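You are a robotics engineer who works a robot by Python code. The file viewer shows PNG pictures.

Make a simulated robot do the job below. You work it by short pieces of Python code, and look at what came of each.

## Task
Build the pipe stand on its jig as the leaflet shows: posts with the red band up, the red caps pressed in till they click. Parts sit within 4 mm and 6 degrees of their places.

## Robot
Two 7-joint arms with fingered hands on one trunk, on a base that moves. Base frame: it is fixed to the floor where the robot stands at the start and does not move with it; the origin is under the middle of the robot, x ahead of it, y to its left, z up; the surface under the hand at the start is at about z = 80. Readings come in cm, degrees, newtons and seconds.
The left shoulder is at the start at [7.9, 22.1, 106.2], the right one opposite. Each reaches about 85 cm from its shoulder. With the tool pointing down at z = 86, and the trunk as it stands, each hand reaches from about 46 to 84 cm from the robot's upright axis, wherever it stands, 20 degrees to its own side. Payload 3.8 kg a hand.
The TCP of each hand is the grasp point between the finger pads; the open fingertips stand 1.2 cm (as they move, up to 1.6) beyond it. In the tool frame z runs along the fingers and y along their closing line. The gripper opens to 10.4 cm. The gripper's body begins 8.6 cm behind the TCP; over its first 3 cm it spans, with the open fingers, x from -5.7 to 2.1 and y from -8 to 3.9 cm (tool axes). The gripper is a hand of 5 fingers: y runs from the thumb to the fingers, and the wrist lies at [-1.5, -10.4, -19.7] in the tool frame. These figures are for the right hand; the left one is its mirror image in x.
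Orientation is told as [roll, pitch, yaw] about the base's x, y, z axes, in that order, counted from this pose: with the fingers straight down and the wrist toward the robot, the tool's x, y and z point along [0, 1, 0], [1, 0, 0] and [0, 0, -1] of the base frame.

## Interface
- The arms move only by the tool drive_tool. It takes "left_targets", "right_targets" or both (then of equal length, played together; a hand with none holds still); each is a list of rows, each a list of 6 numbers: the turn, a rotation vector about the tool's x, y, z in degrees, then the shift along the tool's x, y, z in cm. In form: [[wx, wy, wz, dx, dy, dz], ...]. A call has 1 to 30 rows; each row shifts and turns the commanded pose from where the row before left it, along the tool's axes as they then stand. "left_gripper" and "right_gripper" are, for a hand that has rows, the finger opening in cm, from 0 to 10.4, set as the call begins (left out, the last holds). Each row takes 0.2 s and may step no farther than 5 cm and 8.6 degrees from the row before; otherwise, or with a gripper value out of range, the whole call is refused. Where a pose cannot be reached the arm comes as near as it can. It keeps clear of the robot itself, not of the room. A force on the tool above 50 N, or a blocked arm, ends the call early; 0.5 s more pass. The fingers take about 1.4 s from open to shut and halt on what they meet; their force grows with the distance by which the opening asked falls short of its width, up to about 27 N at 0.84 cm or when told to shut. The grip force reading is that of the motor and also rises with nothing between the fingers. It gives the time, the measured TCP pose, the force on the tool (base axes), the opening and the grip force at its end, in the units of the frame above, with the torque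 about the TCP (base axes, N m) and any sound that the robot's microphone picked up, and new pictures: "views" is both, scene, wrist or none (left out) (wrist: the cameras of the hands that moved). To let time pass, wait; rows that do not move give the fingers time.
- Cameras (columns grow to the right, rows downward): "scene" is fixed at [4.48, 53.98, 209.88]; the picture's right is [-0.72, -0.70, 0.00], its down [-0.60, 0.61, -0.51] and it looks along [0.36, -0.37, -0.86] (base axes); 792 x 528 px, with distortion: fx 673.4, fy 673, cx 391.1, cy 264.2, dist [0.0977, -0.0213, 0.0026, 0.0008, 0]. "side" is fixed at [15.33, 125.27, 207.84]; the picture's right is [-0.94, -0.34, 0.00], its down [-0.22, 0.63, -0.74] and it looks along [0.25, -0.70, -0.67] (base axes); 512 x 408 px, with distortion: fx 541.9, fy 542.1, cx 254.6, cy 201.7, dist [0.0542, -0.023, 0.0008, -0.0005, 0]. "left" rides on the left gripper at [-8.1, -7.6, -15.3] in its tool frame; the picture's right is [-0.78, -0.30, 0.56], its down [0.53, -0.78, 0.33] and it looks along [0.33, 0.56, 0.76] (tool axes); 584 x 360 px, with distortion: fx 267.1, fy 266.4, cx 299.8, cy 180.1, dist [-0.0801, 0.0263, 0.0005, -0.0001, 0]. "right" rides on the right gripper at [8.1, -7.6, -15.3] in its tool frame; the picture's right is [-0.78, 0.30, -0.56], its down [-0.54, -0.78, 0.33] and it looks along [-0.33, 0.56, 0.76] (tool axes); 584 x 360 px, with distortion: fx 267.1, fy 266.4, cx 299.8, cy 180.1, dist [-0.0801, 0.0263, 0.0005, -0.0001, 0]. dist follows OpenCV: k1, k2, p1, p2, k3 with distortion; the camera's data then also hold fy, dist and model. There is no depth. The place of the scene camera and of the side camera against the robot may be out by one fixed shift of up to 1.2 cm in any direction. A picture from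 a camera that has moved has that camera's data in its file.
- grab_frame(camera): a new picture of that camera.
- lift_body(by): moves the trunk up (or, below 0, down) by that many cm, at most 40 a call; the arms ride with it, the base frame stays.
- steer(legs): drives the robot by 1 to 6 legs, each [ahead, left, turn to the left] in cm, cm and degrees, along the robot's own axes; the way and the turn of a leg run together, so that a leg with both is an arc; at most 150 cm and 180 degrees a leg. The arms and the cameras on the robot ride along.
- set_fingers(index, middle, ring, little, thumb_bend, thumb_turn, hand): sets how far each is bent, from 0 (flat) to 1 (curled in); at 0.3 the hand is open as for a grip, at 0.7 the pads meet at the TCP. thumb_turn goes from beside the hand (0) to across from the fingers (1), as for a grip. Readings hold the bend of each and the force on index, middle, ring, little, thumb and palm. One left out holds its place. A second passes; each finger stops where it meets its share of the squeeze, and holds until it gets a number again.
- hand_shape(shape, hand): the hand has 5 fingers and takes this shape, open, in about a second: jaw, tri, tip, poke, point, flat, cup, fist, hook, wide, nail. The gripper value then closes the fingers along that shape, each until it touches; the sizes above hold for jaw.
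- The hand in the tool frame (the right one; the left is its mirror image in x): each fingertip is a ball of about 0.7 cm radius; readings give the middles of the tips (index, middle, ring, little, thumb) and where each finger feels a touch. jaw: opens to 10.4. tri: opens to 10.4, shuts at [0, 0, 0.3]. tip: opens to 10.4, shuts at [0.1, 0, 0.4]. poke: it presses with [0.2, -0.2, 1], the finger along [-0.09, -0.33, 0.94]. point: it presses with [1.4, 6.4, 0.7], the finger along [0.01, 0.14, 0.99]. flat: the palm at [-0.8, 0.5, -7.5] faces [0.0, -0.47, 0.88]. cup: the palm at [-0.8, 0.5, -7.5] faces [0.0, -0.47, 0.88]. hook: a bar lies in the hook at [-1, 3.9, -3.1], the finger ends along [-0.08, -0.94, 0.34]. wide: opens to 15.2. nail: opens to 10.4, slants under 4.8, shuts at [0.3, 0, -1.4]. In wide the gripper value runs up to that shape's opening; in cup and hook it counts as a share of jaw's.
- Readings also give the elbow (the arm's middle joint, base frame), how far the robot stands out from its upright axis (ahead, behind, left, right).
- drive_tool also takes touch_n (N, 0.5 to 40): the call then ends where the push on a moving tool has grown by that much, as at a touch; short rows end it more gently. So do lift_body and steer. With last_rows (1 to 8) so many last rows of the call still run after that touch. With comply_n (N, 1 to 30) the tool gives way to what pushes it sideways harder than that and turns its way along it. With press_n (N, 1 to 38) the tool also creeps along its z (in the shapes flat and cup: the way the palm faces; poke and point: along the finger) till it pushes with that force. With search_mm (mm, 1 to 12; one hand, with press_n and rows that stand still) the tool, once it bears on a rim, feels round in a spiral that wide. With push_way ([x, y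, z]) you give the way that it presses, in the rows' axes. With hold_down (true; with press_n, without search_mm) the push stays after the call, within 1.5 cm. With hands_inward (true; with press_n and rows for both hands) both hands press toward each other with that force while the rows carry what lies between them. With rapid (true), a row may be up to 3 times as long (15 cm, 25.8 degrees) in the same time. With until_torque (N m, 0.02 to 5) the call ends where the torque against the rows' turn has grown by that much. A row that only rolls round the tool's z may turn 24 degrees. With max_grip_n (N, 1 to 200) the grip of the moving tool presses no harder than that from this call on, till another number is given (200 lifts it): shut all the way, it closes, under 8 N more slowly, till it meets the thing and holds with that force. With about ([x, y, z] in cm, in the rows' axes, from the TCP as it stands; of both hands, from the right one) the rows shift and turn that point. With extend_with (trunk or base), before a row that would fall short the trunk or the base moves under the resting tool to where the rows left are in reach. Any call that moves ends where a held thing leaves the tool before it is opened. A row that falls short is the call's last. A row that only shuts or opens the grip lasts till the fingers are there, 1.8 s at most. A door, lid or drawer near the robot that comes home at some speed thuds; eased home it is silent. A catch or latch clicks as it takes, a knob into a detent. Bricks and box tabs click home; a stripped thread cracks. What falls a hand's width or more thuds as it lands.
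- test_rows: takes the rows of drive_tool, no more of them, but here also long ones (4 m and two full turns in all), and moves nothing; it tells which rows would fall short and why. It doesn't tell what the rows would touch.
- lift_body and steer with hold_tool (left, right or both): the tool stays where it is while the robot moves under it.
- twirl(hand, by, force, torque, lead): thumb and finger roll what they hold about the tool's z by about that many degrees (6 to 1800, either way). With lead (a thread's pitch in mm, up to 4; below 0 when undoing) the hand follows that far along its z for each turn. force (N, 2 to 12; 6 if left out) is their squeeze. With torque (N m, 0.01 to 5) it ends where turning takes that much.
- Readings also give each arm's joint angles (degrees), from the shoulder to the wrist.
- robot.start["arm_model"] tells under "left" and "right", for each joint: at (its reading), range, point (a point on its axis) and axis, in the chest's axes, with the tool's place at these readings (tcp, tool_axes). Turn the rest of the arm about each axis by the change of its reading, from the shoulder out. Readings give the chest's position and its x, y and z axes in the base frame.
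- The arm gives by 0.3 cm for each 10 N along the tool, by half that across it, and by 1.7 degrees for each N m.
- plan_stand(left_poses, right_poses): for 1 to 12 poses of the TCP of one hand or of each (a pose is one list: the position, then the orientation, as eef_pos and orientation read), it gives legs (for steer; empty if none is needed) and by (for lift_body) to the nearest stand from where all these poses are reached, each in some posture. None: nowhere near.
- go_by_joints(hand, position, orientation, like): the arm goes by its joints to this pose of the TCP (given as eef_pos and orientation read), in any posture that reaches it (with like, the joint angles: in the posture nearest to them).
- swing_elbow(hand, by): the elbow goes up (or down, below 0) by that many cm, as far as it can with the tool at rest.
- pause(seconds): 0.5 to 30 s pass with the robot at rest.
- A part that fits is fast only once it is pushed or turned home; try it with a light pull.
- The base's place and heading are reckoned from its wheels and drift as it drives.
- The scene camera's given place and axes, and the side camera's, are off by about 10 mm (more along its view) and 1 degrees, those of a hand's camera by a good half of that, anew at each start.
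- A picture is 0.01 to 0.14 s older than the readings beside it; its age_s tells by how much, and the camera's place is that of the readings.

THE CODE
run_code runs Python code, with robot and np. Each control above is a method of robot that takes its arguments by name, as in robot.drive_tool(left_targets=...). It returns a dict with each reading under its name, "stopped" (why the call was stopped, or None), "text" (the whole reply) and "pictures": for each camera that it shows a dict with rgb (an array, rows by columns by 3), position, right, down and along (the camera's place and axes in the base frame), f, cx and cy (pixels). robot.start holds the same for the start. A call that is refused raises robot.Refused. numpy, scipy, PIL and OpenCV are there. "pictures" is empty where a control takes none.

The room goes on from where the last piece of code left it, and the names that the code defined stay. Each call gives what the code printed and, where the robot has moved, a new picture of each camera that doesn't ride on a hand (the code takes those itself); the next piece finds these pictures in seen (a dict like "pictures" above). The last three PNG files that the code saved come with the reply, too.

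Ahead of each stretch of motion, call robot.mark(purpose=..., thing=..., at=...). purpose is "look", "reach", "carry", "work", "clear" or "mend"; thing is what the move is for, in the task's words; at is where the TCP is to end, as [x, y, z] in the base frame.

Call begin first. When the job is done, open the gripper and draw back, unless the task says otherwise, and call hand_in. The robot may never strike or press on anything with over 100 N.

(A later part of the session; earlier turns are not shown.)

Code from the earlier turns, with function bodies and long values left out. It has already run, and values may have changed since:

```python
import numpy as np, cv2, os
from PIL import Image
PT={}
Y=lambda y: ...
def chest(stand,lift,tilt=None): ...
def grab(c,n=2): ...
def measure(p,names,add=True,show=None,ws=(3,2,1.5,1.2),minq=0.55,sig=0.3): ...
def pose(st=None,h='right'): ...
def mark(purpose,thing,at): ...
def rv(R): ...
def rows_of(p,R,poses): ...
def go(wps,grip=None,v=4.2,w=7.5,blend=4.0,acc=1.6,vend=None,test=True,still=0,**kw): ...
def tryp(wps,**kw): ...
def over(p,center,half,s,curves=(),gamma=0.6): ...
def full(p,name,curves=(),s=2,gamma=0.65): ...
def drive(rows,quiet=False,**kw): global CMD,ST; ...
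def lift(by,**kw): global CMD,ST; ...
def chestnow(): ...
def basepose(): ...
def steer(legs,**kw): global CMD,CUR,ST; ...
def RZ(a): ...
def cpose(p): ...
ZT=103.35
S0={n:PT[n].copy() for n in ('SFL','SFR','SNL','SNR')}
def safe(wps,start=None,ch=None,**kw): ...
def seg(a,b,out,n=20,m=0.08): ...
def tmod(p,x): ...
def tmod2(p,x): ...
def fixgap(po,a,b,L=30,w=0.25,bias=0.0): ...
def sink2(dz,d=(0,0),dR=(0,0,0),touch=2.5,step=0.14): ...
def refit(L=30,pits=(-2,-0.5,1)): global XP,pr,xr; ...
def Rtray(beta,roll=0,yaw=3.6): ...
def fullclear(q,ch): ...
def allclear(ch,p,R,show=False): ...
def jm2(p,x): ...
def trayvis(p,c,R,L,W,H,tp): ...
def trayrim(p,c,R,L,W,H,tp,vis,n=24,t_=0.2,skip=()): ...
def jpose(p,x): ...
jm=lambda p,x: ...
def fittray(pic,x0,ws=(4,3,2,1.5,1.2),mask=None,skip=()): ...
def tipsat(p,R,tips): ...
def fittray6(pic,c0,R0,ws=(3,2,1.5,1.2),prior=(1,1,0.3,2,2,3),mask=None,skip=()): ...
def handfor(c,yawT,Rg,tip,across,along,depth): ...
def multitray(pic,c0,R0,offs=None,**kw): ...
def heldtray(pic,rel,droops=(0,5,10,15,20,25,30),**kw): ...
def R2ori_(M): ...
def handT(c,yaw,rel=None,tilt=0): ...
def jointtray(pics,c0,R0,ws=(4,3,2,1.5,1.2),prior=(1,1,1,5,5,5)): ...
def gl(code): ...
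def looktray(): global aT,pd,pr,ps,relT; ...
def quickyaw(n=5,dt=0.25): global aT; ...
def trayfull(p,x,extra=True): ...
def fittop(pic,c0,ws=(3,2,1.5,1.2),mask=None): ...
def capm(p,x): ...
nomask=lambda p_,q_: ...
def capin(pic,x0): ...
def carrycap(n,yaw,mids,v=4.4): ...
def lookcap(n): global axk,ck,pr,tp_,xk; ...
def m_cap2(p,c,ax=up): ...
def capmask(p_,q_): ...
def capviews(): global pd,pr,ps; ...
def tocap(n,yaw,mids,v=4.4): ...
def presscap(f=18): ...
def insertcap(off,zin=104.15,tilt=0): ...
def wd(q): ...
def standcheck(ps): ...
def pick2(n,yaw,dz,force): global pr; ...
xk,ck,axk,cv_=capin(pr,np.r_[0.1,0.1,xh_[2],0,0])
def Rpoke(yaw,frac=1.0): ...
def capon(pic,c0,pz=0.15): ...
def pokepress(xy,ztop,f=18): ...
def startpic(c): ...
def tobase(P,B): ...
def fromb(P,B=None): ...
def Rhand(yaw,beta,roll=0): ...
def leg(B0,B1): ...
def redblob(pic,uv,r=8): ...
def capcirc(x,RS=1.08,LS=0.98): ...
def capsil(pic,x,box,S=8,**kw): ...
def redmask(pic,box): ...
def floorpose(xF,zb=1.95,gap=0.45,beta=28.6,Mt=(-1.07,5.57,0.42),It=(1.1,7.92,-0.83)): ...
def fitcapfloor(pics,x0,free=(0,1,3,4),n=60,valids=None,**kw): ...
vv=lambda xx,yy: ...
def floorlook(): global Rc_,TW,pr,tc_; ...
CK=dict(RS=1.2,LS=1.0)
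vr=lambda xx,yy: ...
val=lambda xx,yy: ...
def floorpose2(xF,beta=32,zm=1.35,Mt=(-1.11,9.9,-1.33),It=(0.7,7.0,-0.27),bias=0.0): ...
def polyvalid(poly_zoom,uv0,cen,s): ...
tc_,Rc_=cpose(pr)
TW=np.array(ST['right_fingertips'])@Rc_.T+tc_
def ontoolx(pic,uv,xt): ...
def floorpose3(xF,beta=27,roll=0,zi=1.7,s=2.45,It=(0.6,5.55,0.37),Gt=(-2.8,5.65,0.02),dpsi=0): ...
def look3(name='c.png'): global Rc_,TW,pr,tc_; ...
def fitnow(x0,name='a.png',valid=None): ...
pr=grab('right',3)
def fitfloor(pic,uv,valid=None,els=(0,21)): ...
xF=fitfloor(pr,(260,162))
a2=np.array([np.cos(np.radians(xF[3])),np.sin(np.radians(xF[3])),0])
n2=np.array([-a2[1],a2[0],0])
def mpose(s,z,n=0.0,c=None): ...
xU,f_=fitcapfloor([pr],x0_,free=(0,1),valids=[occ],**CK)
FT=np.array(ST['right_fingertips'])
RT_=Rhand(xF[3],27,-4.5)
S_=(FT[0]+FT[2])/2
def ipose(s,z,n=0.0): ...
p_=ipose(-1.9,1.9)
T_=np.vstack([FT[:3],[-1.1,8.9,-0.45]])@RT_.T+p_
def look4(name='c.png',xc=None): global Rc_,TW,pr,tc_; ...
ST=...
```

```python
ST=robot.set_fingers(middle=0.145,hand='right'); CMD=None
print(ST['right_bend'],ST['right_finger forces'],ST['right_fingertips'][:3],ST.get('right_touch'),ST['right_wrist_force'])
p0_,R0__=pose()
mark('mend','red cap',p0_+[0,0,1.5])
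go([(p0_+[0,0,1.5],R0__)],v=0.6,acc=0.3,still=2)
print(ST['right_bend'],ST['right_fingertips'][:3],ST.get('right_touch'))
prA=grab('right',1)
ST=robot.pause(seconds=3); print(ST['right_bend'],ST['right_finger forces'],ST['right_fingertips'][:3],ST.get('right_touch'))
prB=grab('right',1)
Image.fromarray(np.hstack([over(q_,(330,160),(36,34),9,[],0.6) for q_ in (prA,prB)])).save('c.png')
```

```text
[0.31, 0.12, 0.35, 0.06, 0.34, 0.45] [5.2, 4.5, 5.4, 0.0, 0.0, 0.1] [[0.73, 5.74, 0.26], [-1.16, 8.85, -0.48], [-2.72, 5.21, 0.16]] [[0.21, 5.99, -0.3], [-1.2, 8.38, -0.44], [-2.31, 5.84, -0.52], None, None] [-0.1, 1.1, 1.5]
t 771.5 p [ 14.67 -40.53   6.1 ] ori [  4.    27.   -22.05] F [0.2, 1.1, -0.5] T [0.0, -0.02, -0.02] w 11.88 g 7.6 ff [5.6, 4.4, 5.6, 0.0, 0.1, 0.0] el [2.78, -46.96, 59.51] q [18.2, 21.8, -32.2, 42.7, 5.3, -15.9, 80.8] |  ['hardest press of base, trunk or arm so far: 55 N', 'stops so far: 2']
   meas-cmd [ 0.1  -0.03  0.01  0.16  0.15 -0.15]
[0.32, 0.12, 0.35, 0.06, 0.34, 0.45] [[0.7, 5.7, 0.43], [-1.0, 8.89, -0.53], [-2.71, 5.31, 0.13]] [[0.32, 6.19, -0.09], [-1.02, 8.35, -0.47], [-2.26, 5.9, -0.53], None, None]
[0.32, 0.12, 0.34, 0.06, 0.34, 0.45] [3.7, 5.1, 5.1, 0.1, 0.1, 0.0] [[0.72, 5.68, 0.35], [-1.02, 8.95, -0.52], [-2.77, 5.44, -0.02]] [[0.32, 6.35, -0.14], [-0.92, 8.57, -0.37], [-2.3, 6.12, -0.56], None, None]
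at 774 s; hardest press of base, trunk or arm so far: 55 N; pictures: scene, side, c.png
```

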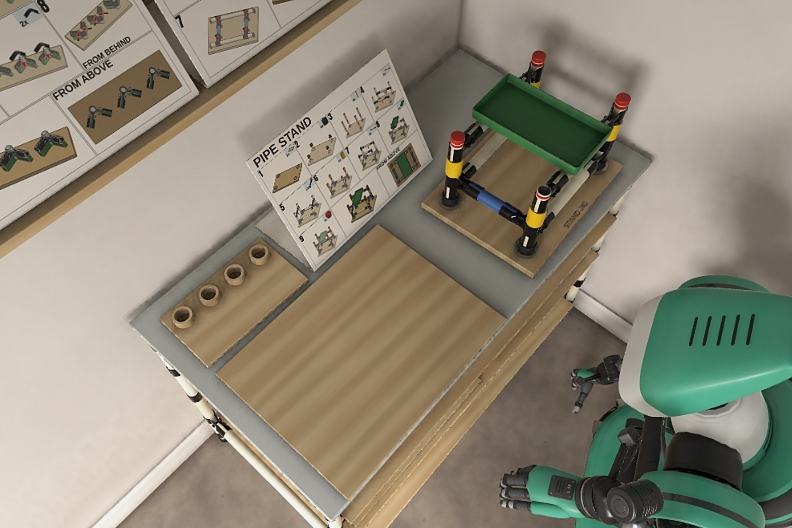

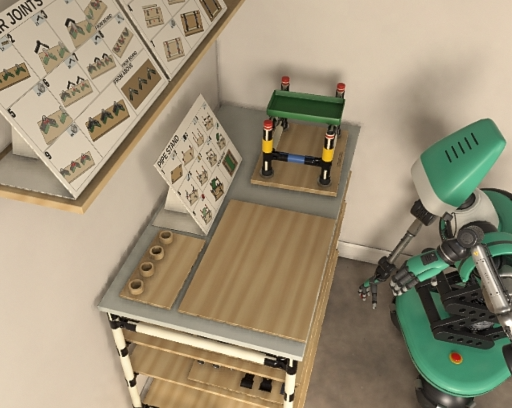

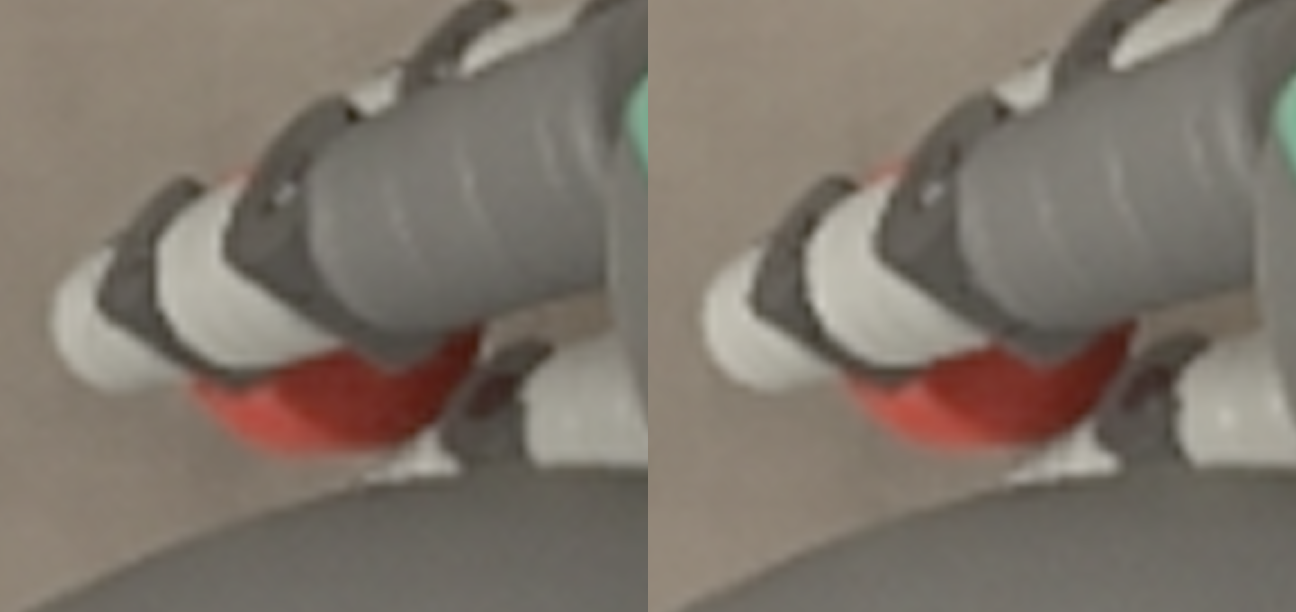

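```python
ST=robot.pause(seconds=4); print(ST['right_bend'],ST['right_finger forces'],ST['right_fingertips'][:3],ST.get('right_touch'))
prC=grab('right',1)
def redstat(q_):
    M=redmask(q_,(295,130,70)); M=M*(M>0.5); yy,xx=np.mgrid[:70,:70]; return np.round([M.sum(),(M*xx).sum()/M.sum(),(M*yy).sum()/M.sum()],2)
print([redstat(q_) for q_ in (prA,prB,prC)])
Image.fromarray(np.hstack([over(q_,(330,160),(36,34),9,[],0.6) for q_ in (prB,prC)])).save('c.png')
```

```text
[0.31, 0.12, 0.34, 0.06, 0.34, 0.45] [3.4, 5.1, 4.8, 0.1, 0.0, 0.0] [[0.72, 5.68, 0.35], [-1.02, 8.95, -0.52], [-2.69, 5.38, -0.04]] [[0.28, 6.31, -0.06], [-1.04, 8.39, -0.49], [-2.23, 6.02, -0.57], None, None]
[array([278.22,  37.01,  40.51]), array([264.84,  37.54,  39.97]), array([266.63,  37.42,  39.94])]
at 778 s; hardest press of base, trunk or arm so far: 55 N; pictures: scene, side, c.png
```

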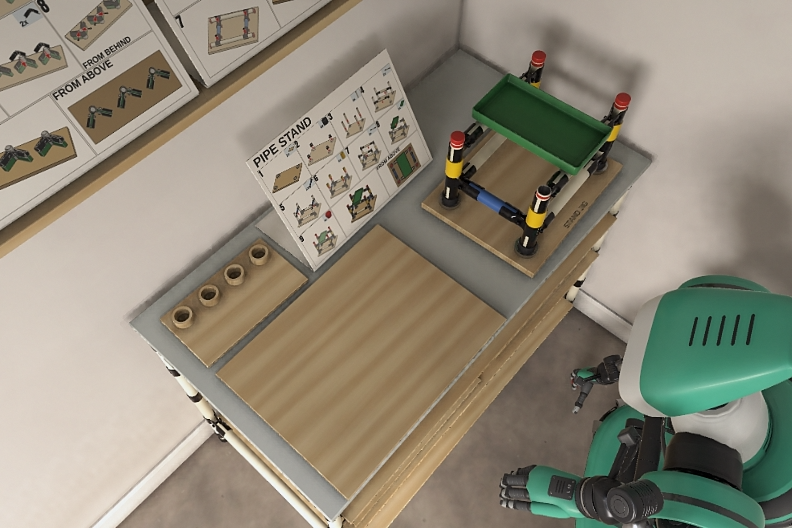

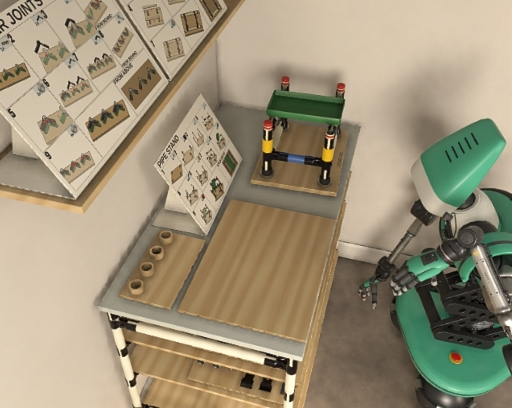

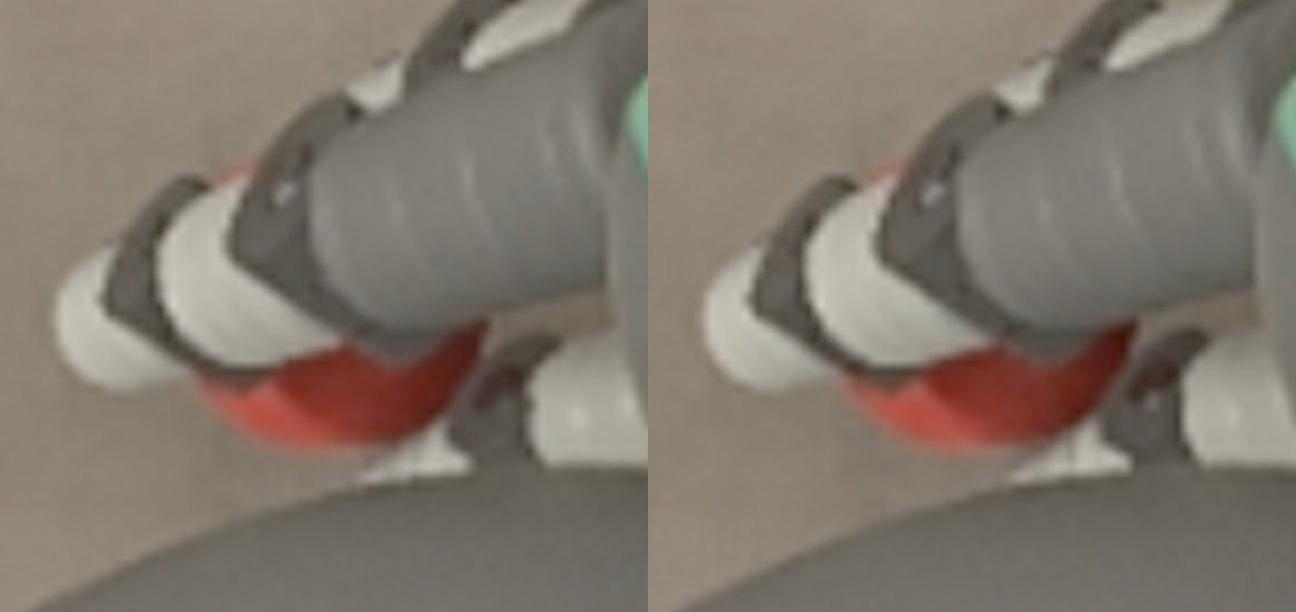

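```python
print({k_:np.round(v_,1) for k_,v_ in PT.items() if k_[0] in 'CS'})
p0_,R0__=pose()
mark('carry','red cap',p0_+[0,0,52])
go([(p0_+[0,0,12],R0__)],v=2.5,acc=0.7)
print(redstat(grab('right',1)))
lift(40)
print(ST['right_bend'],ST['right_finger forces'],ST.get('right_touch'),redstat(grab('right',1)),ST['left_eef_pos'])
```

```text
{'C1': array([51.9, 34.8, 82.8]), 'C2': array([41.1, 32.2, 82.8]), 'C3': array([41.3, 24.3, 82.8]), 'C4': array([53.3, 11.7, 82.8]), 'SFL': array([ 61.9, -20.8,  83. ]), 'SFR': array([ 65.4, -50.7,  83. ]), 'SNL': array([ 41.1, -23.2,  83. ]), 'SNR': array([ 44.5, -53.1,  83. ])}
t 780.4 p [ 14.47 -40.4   18.2 ] ori [  4.1   26.9  -22.15] F [0.8, 0.0, -0.8] T [0.0, 0.01, 0.01] w 11.94 g 6.4 ff [3.6, 4.5, 4.8, 0.0, 0.0, 0.0] el [-0.91, -57.67, 66.57] q [-4.5, 39.5, -24.2, 90.2, 6.0, -37.6, 88.0] |  ['hardest press of base, trunk or arm so far: 55 N', 'stops so far: 2']
   meas-cmd [-0.07  0.08  0.11  0.2   0.02 -0.29]
[256.95  37.13  40.14]
t 785.9 p [ 14.5  -40.46  58.05] ori [  4.1   26.7  -22.05] F [-0.1, -0.5, 0.5] T [0.0, -0.02, 0.0] w 11.91 g 5.5 ff [3.5, 4.0, 4.2, 0.0, 0.0, 0.0] el [-8.09, -50.66, 105.0] q [-7.5, 18.3, -13.9, 56.7, 12.6, -37.2, 56.9] |  ['hardest press of base, trunk or arm so far: 55 N', 'stops so far: 2']
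chest [-22.57, -23.55, 132.92] [-40.1, 5.5]
[0.32, 0.12, 0.34, 0.06, 0.34, 0.45] [3.5, 4.0, 4.2, 0.0, 0.0, 0.0] [[0.29, 6.17, -0.1], [-1.06, 8.35, -0.43], [-2.34, 6.02, -0.5], None, None] [303.09  37.    39.44] [6.75, 17.23, 127.22]
at 786 s; hardest press of base, trunk or arm so far: 55 N; pictures: scene, side
```

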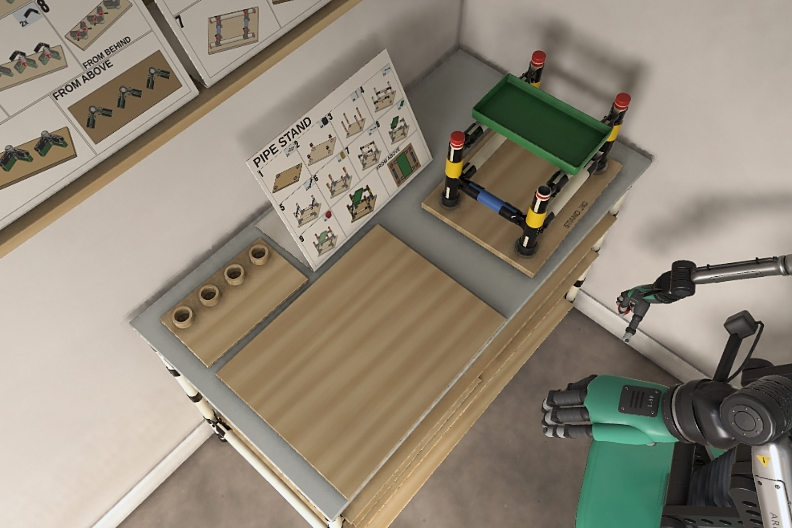

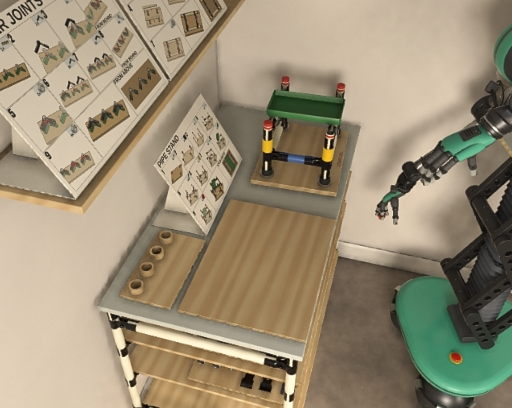

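```python
B0=basepose(); Bm=np.array([-19.5,0,27.]); B1=np.array([-2.85,5,52.8]); print(B0,leg(B0,Bm))
p0_,R0__=pose(); mark('carry','red cap',fromb(tobase(p0_,B0),Bm))
steer([leg(B0,Bm)])
print(ST['right_bend'],ST['right_finger forces'],ST.get('right_touch'),redstat(grab('right',1)))
SPOT=np.array([46.5,12.0]); YAWS=25
RS_=Rhand(YAWS,27,-4.5)
CAPT=np.array([-1.0,7.0,0.0])
hov=np.r_[SPOT,91.0]-RS_@CAPT; print('hover',hov,tobase(hov,B1))
Bn=basepose(); pm=fromb(tobase(hov,B1),Bn); Rm=RZ(Bn[2]-B1[2])@RS_; print(pm,pm+Rm@[-1.1,9,-0.5])
p0_,R0__=pose()
pa=np.r_[p0_[:2]+(pm[:2]-p0_[:2])*0.25,88.]
t=tryp([(pa,Rm),(pm,Rm)])
for f_ in (0,0.33,0.66,1):
    Bf=Bn+(B1-Bn)*f_; print(np.round(Bf,1),allclear(chest(Bf,25.1),fromb(tobase(hov,B1),Bf),RZ(Bf[2]-B1[2])@RS_))
```

```text
[-20.14 -23.74  24.05] [10.804373538968044, 21.150177184398828, 2.9474944755298225]
t 788.4 p [ 15.25 -15.03  58.04] ori [  4.    26.7  -19.65] F [-0.5, 0.5, -0.8] T [0.03, 0.06, -0.01] w 11.91 g 6.4 ff [3.9, 3.8, 4.0, 0.1, 0.0, 0.0] el [-5.78, -26.23, 104.87] q [-7.6, 18.3, -13.8, 56.9, 12.6, -37.3, 57.0] |  ['hardest press of base, trunk or arm so far: 55 N', 'stops so far: 2']
base [-19.58   0.27  27.05]
[0.32, 0.12, 0.34, 0.06, 0.34, 0.45] [3.9, 3.8, 4.0, 0.1, 0.0, 0.0] [[0.23, 6.3, -0.02], [-1.02, 8.42, -0.39], [-2.24, 5.98, -0.59], None, None] [273.36  37.08  39.99]
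hover [40.46 10.28 94.25] [ 30.39 -31.3   94.25]
[ 21.73 -13.79  94.25] [ 29.92 -15.03  90.53]
11 every row is in reach
[-19.6   0.3  27.1] d34.2 n26 min[20.5 18.9 36.9 15.2] max20.5
[-14.1   1.8  35.5] d34.2 n26 min[17.5 17.1 26.3 20.1] max18.8
[-8.5  3.4 44. ] d34.2 n26 min[13.5 20.7 15.3 25.9] max22.3
[-2.9  5.  52.8] d34.2 n26 min[10.6 27.5  5.8 32.3] max29.1
at 788 s; hardest press of base, trunk or arm so far: 55 N; pictures: scene, side
```

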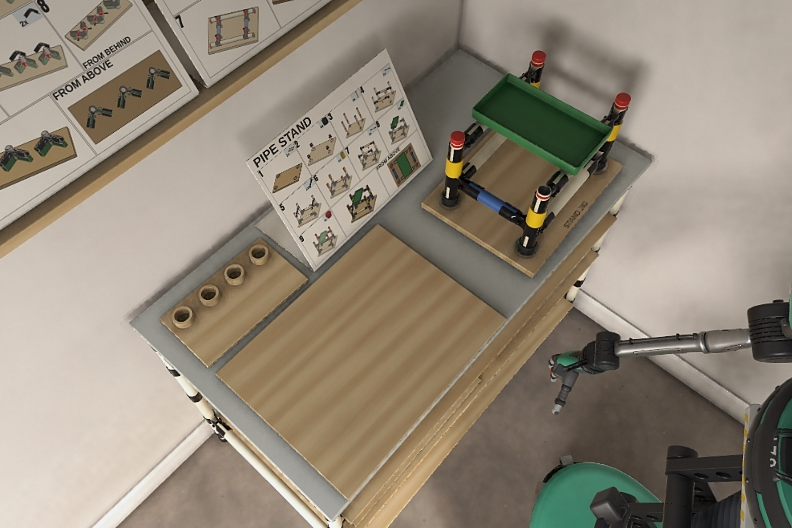

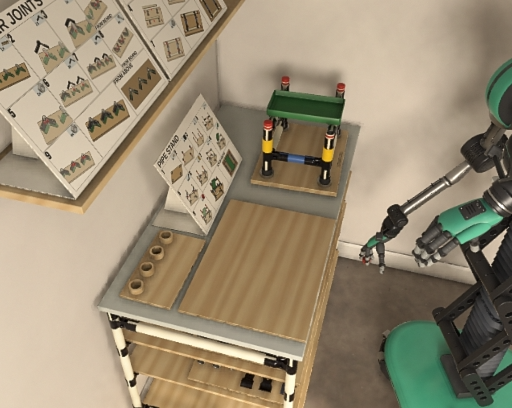

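```python
mark('carry','red cap',pm+[0,0,0])
go([(pa-[0,0,2.9],Rm),(pm-[0,0,2.9],Rm)],v=3.8,acc=0.9)
lift(2.9)
print(ST['right_bend'],ST['right_finger forces'],ST.get('right_touch'),redstat(grab('right',1)))
q_=np.array(ST['right_joint angles']); Bn=basepose()
for f_ in (0,0.33,0.66,1):
    Bf=Bn+(B1-Bn)*f_; print(np.round(Bf,1),fullclear(q_,chest(Bf,28)).round(1))
print(leg(Bn,B1),ST['left_eef_pos'],ST['left_elbow'],ST['stands out'])
```

```text
t 791.4 p [ 21.77 -13.71  91.55] ori [ 4.6  26.9  -0.75] F [0.6, -0.2, 0.1] T [0.0, 0.0, 0.01] w 11.94 g 4.7 ff [2.7, 3.3, 3.5, 0.0, 0.1, 0.0] el [-3.06, -38.73, 112.95] q [-18.6, 46.0, 2.7, 121.0, 39.1, -85.2, 50.3] |  ['hardest press of base, trunk or arm so far: 55 N', 'stops so far: 2']
   meas-cmd [ 0.04  0.08  0.2   0.09 -0.1  -0.05]
t 792.5 p [ 21.96 -13.77  94.17] ori [ 4.6  26.8  -0.75] F [0.2, 0.1, -0.1] T [0.03, 0.0, -0.04] w 11.93 g 4.9 ff [2.9, 3.4, 3.5, 0.0, 0.0, 0.1] el [-4.24, -37.2, 113.98] q [-18.2, 40.8, 4.5, 120.5, 36.0, -87.9, 46.4] |  ['hardest press of base, trunk or arm so far: 55 N', 'stops so far: 2']
chest [-21.81, 0.17, 135.87] [-42.9, 2.7]
[0.32, 0.12, 0.34, 0.06, 0.34, 0.45] [2.9, 3.4, 3.5, 0.0, 0.0, 0.1] [[0.23, 6.28, -0.1], [-1.11, 8.42, -0.47], [-2.37, 5.91, -0.59], None, None] [299.13  38.02  39.4 ]
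[-19.6   0.2  27.1] [20.2 18.6 39.1 21.6]
[-14.1   1.8  35.5] [17.9 17.  27.7 25.3]
[-8.5  3.4 44. ] [14.8 20.7 17.  29.8]
[-2.9  5.  52.8] [11.9 27.7  7.8 35.2]
[16.02003275380831, -7.154037602345423, 25.74749447552982] [5.88, 42.29, 130.11] [-27.73, 50.42, 129.86] [47.9, 37.9, 55.9, 48.9]
at 793 s; hardest press of base, trunk or arm so far: 55 N; pictures: scene, side
```

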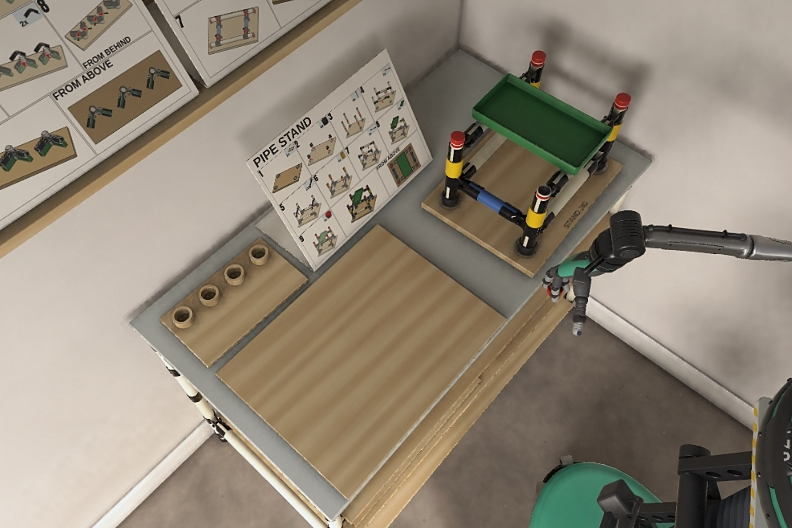

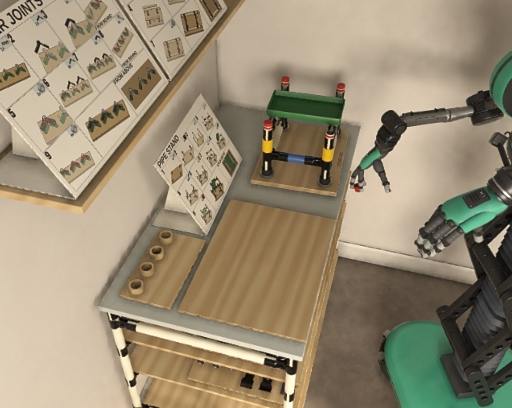

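```python
pr=grab('right',1)
t_=np.linspace(0,2*np.pi,24)
cs=[np.c_[PT[n][0]+1.4*np.cos(t_),PT[n][1]+1.4*np.sin(t_),np.full(24,z_)] for n in S0 for z_ in (ZT,83)]
edge=np.c_[32.3-0.063*np.linspace(-60,40,80),np.linspace(-60,40,80),np.full(80,80.)]
full(pr,'a.png',[np.vstack(cs),edge])
```

```text
at 793 s; hardest press of base, trunk or arm so far: 55 N; pictures: a.png
```

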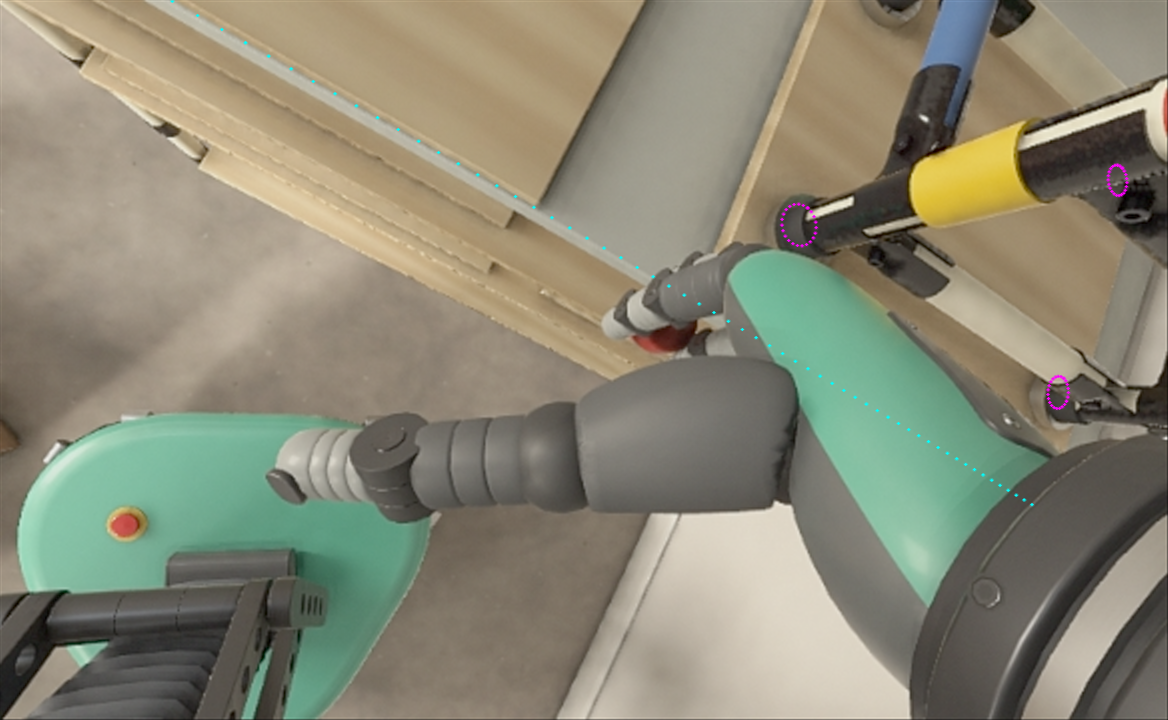

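```python
B1=np.array([-3.3,5,52.8]); Bn=basepose()
p0_,R0__=pose(); mark('carry','red cap',fromb(tobase(p0_,Bn),B1))
steer([leg(Bn,B1)])
print(ST['right_bend'],ST['right_finger forces'],ST.get('right_touch'))
pr=grab('right',1); print(redstat(pr))
full(pr,'a.png',[np.vstack(cs),edge])
```

```text
t 795.1 p [40.31  9.47 94.35] ori [ 4.6  27.1  23.45] F [-0.4, -0.1, -0.7] T [0.0, -0.01, 0.05] w 11.92 g 4.6 ff [3.2, 3.2, 3.5, 0.1, 0.1, 0.1] el [26.97, -23.37, 114.2] q [-18.0, 41.0, 4.4, 120.5, 36.3, -88.2, 46.5] |  ['hardest press of base, trunk or arm so far: 55 N', 'stops so far: 2']
base [-3.41  5.46 51.15]
[0.32, 0.12, 0.35, 0.06, 0.34, 0.45] [3.2, 3.2, 3.5, 0.1, 0.1, 0.1] [[0.17, 6.35, -0.13], [-1.03, 8.38, -0.38], [-2.3, 5.89, -0.62], None, None]
[249.56  37.53  40.55]
at 795 s; hardest press of base, trunk or arm so far: 55 N; pictures: scene, side, a.png
```

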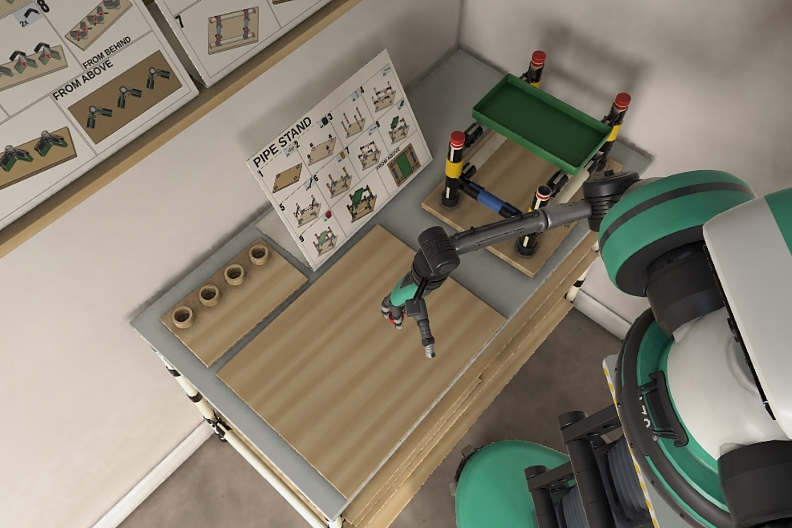

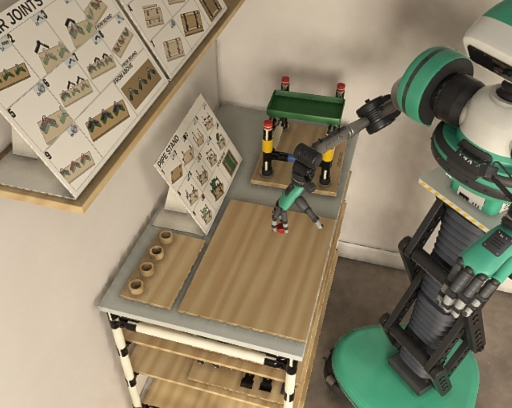

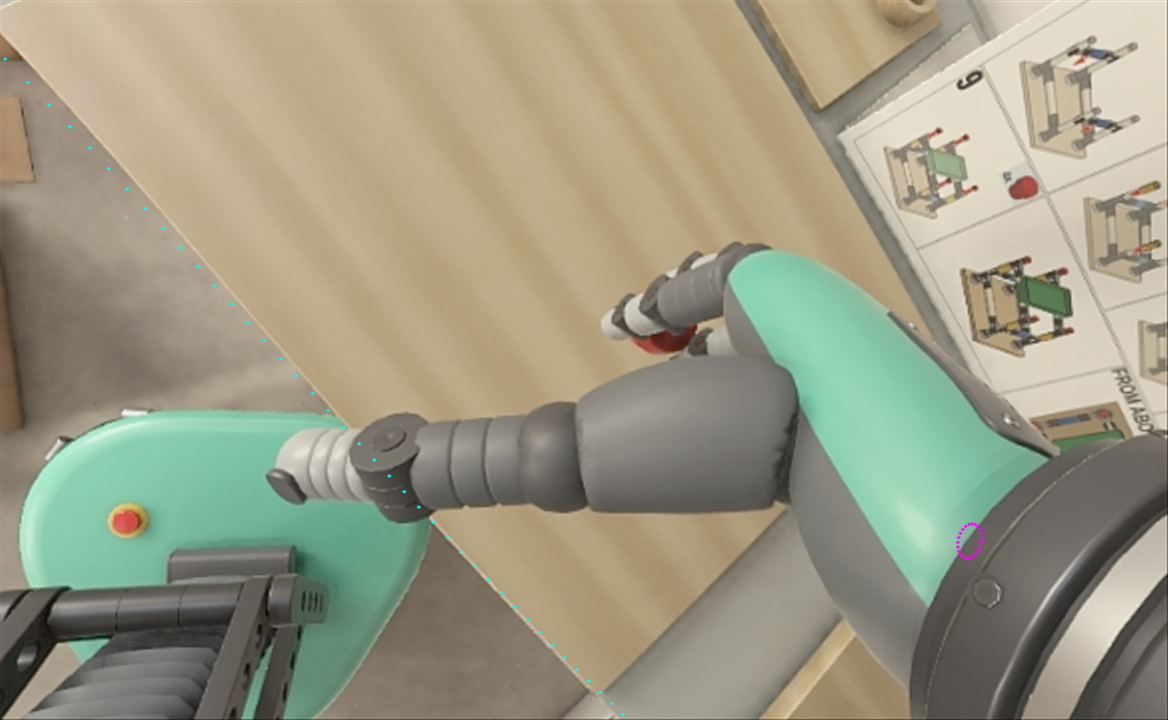

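```python
p0_,R0__=pose(); Rd=Rhand(23.5,27,-4.2)
tg=np.r_[p0_[:2],85.3]
s_=safe([(tg,Rd)]); assert s_>2
mark('carry','red cap',tg)
go([(tg+[0,0,1.2],Rd)],v=2.5,acc=0.8,vend=0.5)
print(fullclear(np.array(ST['right_joint angles']),chestnow()).round(1))
p0_,R0__=pose()
drive(rows_of(p0_,R0__,[(np.r_[p0_[:2],z_],R0__) for z_ in np.arange(p0_[2]-0.25,84.8,-0.2)]),touch_n=1.5)
print(ST['right_bend'],ST['right_finger forces'],ST.get('right_touch'))
pr=grab('right',1); print(redstat(pr)); Image.fromarray(over(pr,(330,160),(48,38),10,[],0.6)).save('c.png')
```

```text
worst elbow clearance [8, 8, 8, 8]
t 797.0 p [40.19  9.34 86.49] ori [ 4.   27.1  23.25] F [-0.2, -0.2, 1.2] T [0.02, -0.02, 0.03] w 11.91 g 5.4 ff [3.2, 3.5, 3.6, 0.1, 0.1, 0.0] el [25.69, -22.18, 112.59] q [-17.0, 37.2, -2.4, 109.2, 30.3, -77.5, 43.9] |  ['hardest press of base, trunk or arm so far: 55 N', 'stops so far: 2']
   meas-cmd [-0.12 -0.13 -0.01 -0.2   0.03 -0.16]
[10.9 24.5  9.2 35.7]
t 798.7 p [40.19  9.54 85.64] ori [ 3.9  27.   23.25] F [-0.2, -0.6, 0.7] T [0.0, -0.07, -0.01] w 11.92 g 5.3 ff [3.1, 3.0, 3.9, 0.1, 0.0, 0.0] el [25.46, -22.2, 112.71] q [-17.0, 36.7, -3.0, 108.2, 29.5, -76.3, 43.8] | stopped in row 6 (right hand): the force on the tool changed by as much as was asked; the  ['hardest press of base, trunk or arm so far: 55 N', 'stops so far: 2']
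[0.33, 0.12, 0.34, 0.06, 0.34, 0.45] [3.1, 3.0, 3.9, 0.1, 0.0, 0.0] [[0.24, 6.28, -0.11], [-0.95, 8.34, -0.46], [-2.32, 6.07, -0.6], None, None]
[328.18  38.09  39.55]
at 799 s; hardest press of base, trunk or arm so far: 55 N; pictures: scene, side, c.png
```

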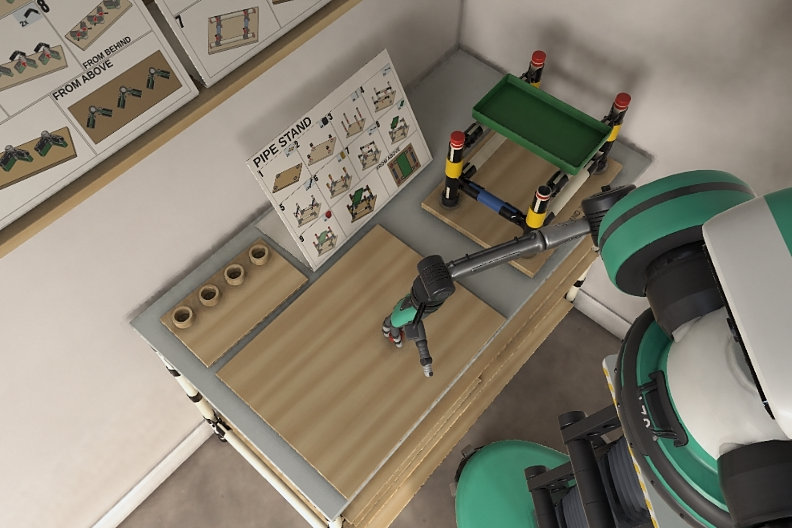

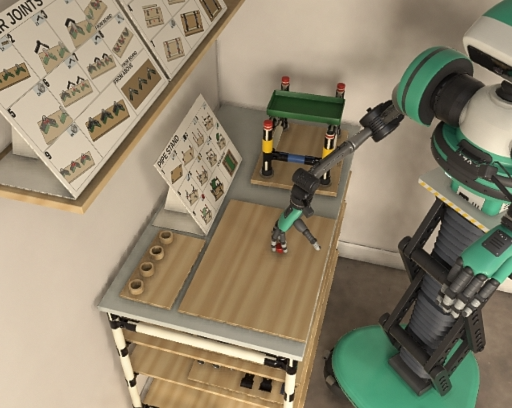

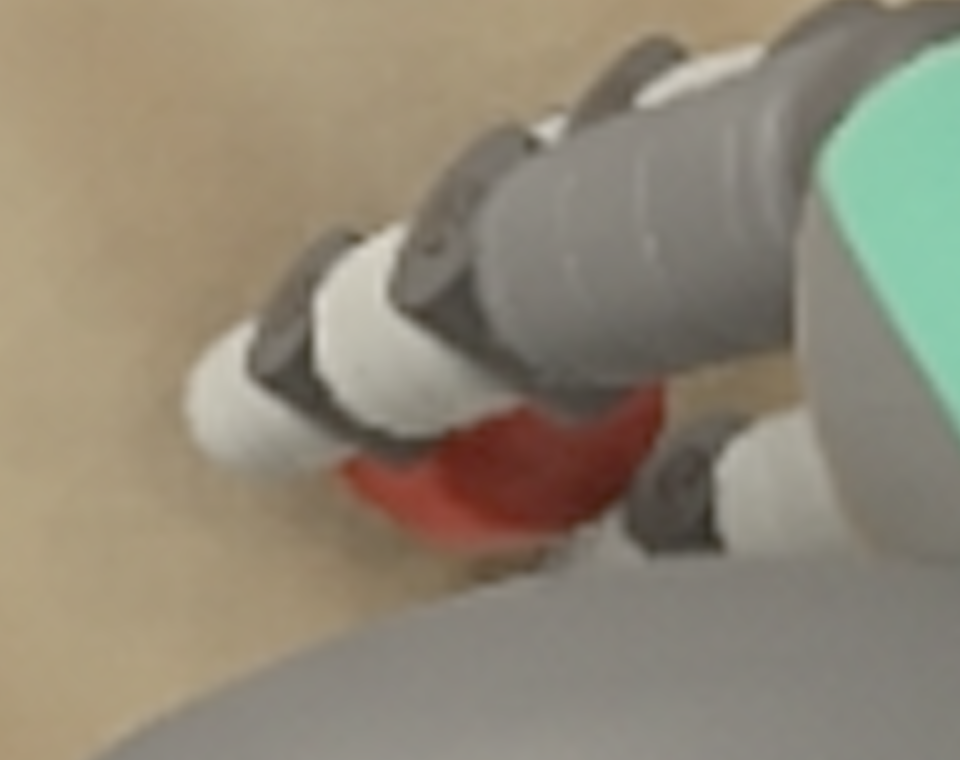

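```python
p0_,R0__=pose()
drive(rows_of(p0_,R0__,[(p0_-[0,0,0.2],R0__)]))
mark('clear','red cap',p0_+[0,0,5])
ST=robot.set_fingers(middle=0.0,hand='right'); CMD=None
print(ST['right_bend'],ST['right_finger forces'],ST['right_fingertips'][:3])
pr=grab('right',1); Image.fromarray(over(pr,(330,160),(48,38),10,[],0.6)).save('c.png')
p0_,R0__=pose(); print('cap approx',p0_+R0__@[-1.05,6.95,0.0])
```

```text
t 799.3 p [40.22  9.39 85.57] ori [ 3.9  26.6  23.35] F [-1.2, 0.6, 2.9] T [0.08, -0.18, 0.02] w 11.89 g 5.5 ff [3.9, 2.8, 4.4, 0.1, 0.1, 0.0] el [25.46, -22.2, 112.71] q [-17.1, 36.7, -3.0, 108.0, 29.4, -75.9, 43.7] |  ['hardest press of base, trunk or arm so far: 55 N', 'stops so far: 2']
   meas-cmd [ 0.03 -0.15  0.13  0.15 -0.37  0.1 ]
[0.3, 0.02, 0.31, 0.06, 0.34, 0.46] [0.0, 0.1, 0.0, 0.1, 0.1, 0.1] [[0.48, 5.82, 0.2], [-0.99, 10.4, -1.88], [-2.52, 5.87, -0.06]]
cap approx [46.47 10.8  82.19]
at 801 s; hardest press of base, trunk or arm so far: 55 N; pictures: scene, side, c.png
```

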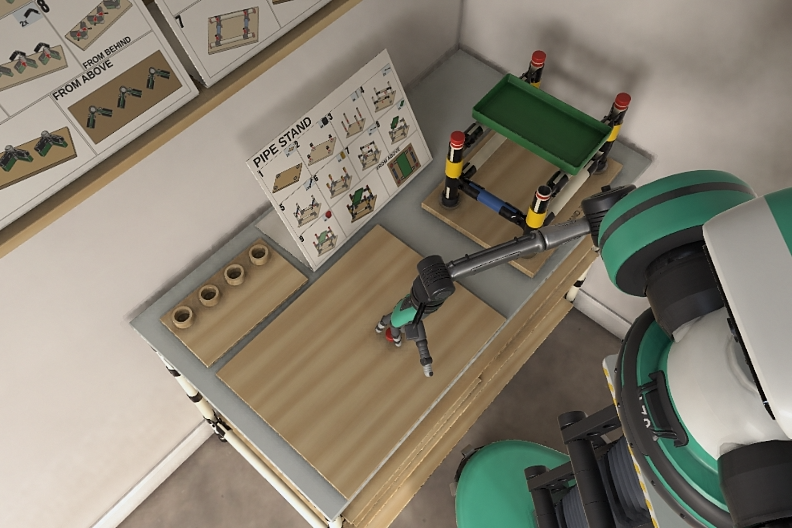

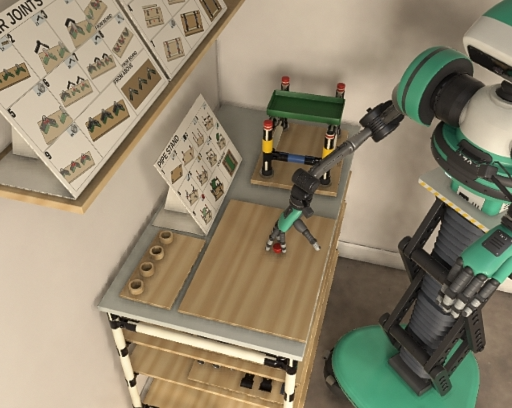

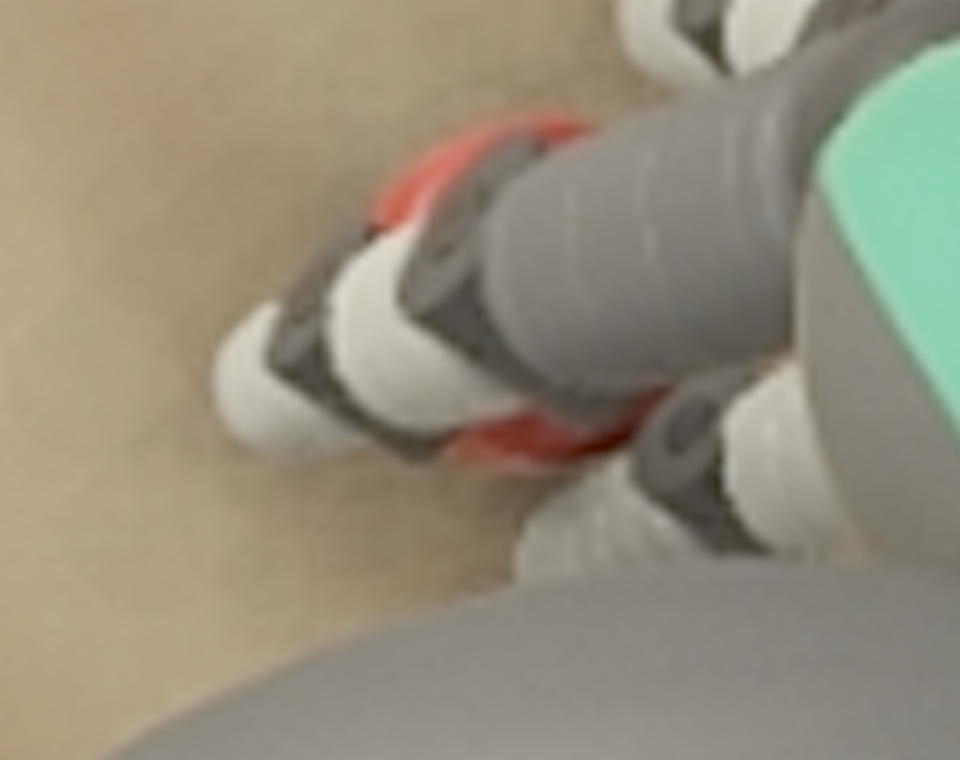

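```python
p0_,R0__=pose(); fw=RZ(23.3)@np.array([1.,0,0])
PT['C5']=np.r_[(np.array([46.47,10.8,0])+0.55*fw)[:2],PT['C4'][2]]
YAWS=25
hv=PT['C5']+[0,0,4.6]
wps=[(p0_-0.5*fw+[0,0,3.6],R0__),(hv+[0,0,0.0],Y(YAWS))]
s_=safe(wps); assert s_>2
mark('reach','red cap',hv)
go(wps,v=2.5,w=6,acc=0.9,blend=1.2)
ST=robot.hand_shape(shape='tri',hand='right'); CMD=None; print(ST['right_shape'],ST['right_bend'],ST['right_fingertips'],ST['right_width'])
pr=grab('right',2)
full(pr,'a.png',[capcirc(np.r_[PT['C5'][:2],81.7,0,89.9],**CK)[0][0]])
```

```text
worst elbow clearance [8, 8, 9, 9, 9, 9, 9]
t 802.7 p [46.86 11.16 87.47] ori [ 0.1  -0.3  25.25] F [0.4, 0.3, 0.4] T [0.02, -0.05, 0.03] w 12.25 g 0.0 ff [0.1, 0.1, 0.1, 0.0, 0.0, 0.1] el [23.05, -23.75, 112.75] q [-23.0, 35.2, -2.2, 112.5, 3.4, -57.6, 49.9] |  ['hardest press of base, trunk or arm so far: 55 N', 'stops so far: 2']
   meas-cmd [-0.11  0.14  0.09  0.21 -0.23  0.25]
tri [0.32, 0.29, 0.92, 0.91, 0.3, 0.95] [[0.78, 5.6, 0.39], [-0.89, 6.06, 0.44], [-2.52, -0.68, -5.0], [-3.6, -0.82, -5.5], [0.42, -5.95, 0.21]] 10.31
at 804 s; hardest press of base, trunk or arm so far: 55 N; pictures: scene, side, a.png
```

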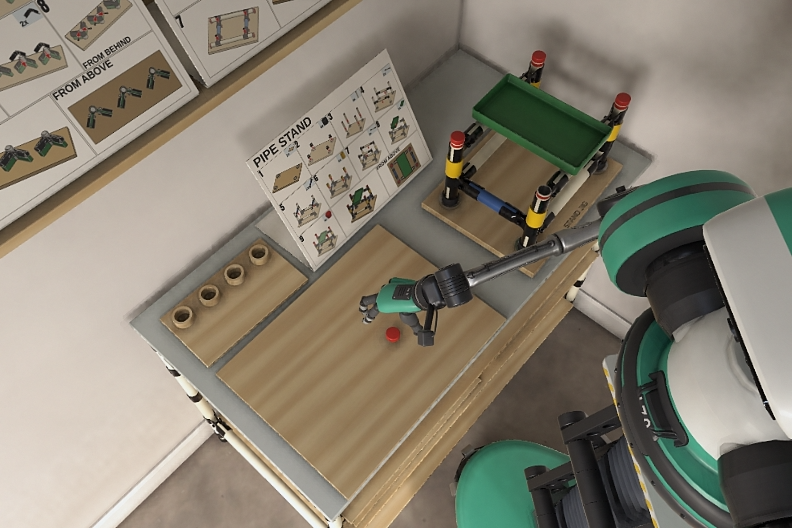

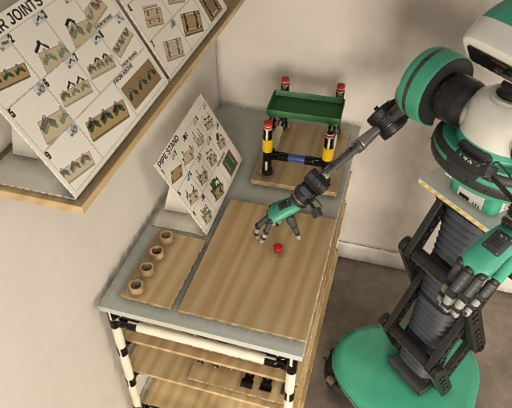

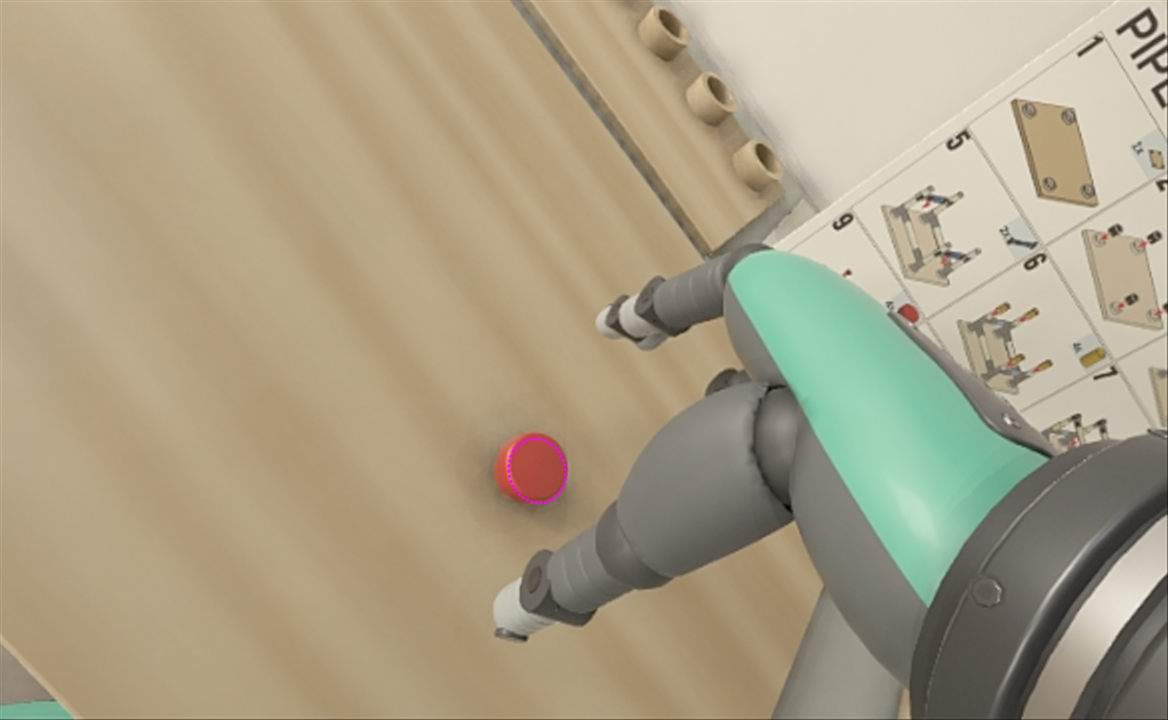

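```python
mC=measure(pr,['C5'],add=False,minq=0.35,ws=(6,4,3,2,1.5))
F=mC['C5']; tc_,Rc_=cpose(pr); p,R=pose()
tgt=F+[0,0,-0.3]+(p-tc_)*[1,1,0]-Y(YAWS)@np.array([0.05,0.05,0]); mark('reach','red cap',tgt); print(tgt,xk)
go([(tgt,Y(YAWS))],grip=4.6,v=1.0,acc=0.6,vend=0.4,still=1)
print(ST['right_fingertips'])
assert np.linalg.norm(ST['right_wrist_force'])<4
pr=grab('right',2); m2=measure(pr,['C5'],add=False,minq=0.2,ws=(6,4,3,2,1.5)); tc_,Rc_=cpose(pr)
print('cap in tool',Rc_.T@(m2.get('C5',F)-tc_))
Image.fromarray(over(pr,F,(60,50),8,[capcirc(np.r_[F[:2],81.7,0,89.9],**CK)[0][0]],0.6)).save('c.png')
```

```text
right C5 [47.13 11.19] d [0.16 0.17] (48, 48, 0.1) 
[47.1  11.11 82.48] [-0.05  0.02 -0.41 -1.4   0.9 ]
t 805.5 p [47.14 11.15 82.36] ori [ 0.    0.2  25.15] F [0.5, -0.5, 0.3] T [-0.05, 0.04, 0.02] w 4.63 g 0.1 ff [0.0, 0.0, 0.0, 0.0, 0.2, 0.1] el [22.63, -21.89, 111.56] q [-20.1, 32.0, -5.4, 102.6, 0.2, -50.8, 50.0] |  ['hardest press of base, trunk or arm so far: 55 N', 'stops so far: 2']
   meas-cmd [ 0.05  0.03 -0.12 -0.08  0.18  0.15]
[[0.97, 3.05, 0.38], [-0.87, 2.98, 0.4], [-2.54, -0.65, -5.5], [-3.71, -0.82, -6.14], [0.03, -3.15, 0.33]]
  right C5 [47.23 11.2 ] d [0.25 0.19] (40, 48, 0.11) 
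cap in tool [ 0.09  0.09 -0.48]
at 806 s; hardest press of base, trunk or arm so far: 55 N; pictures: scene, side, c.png
```

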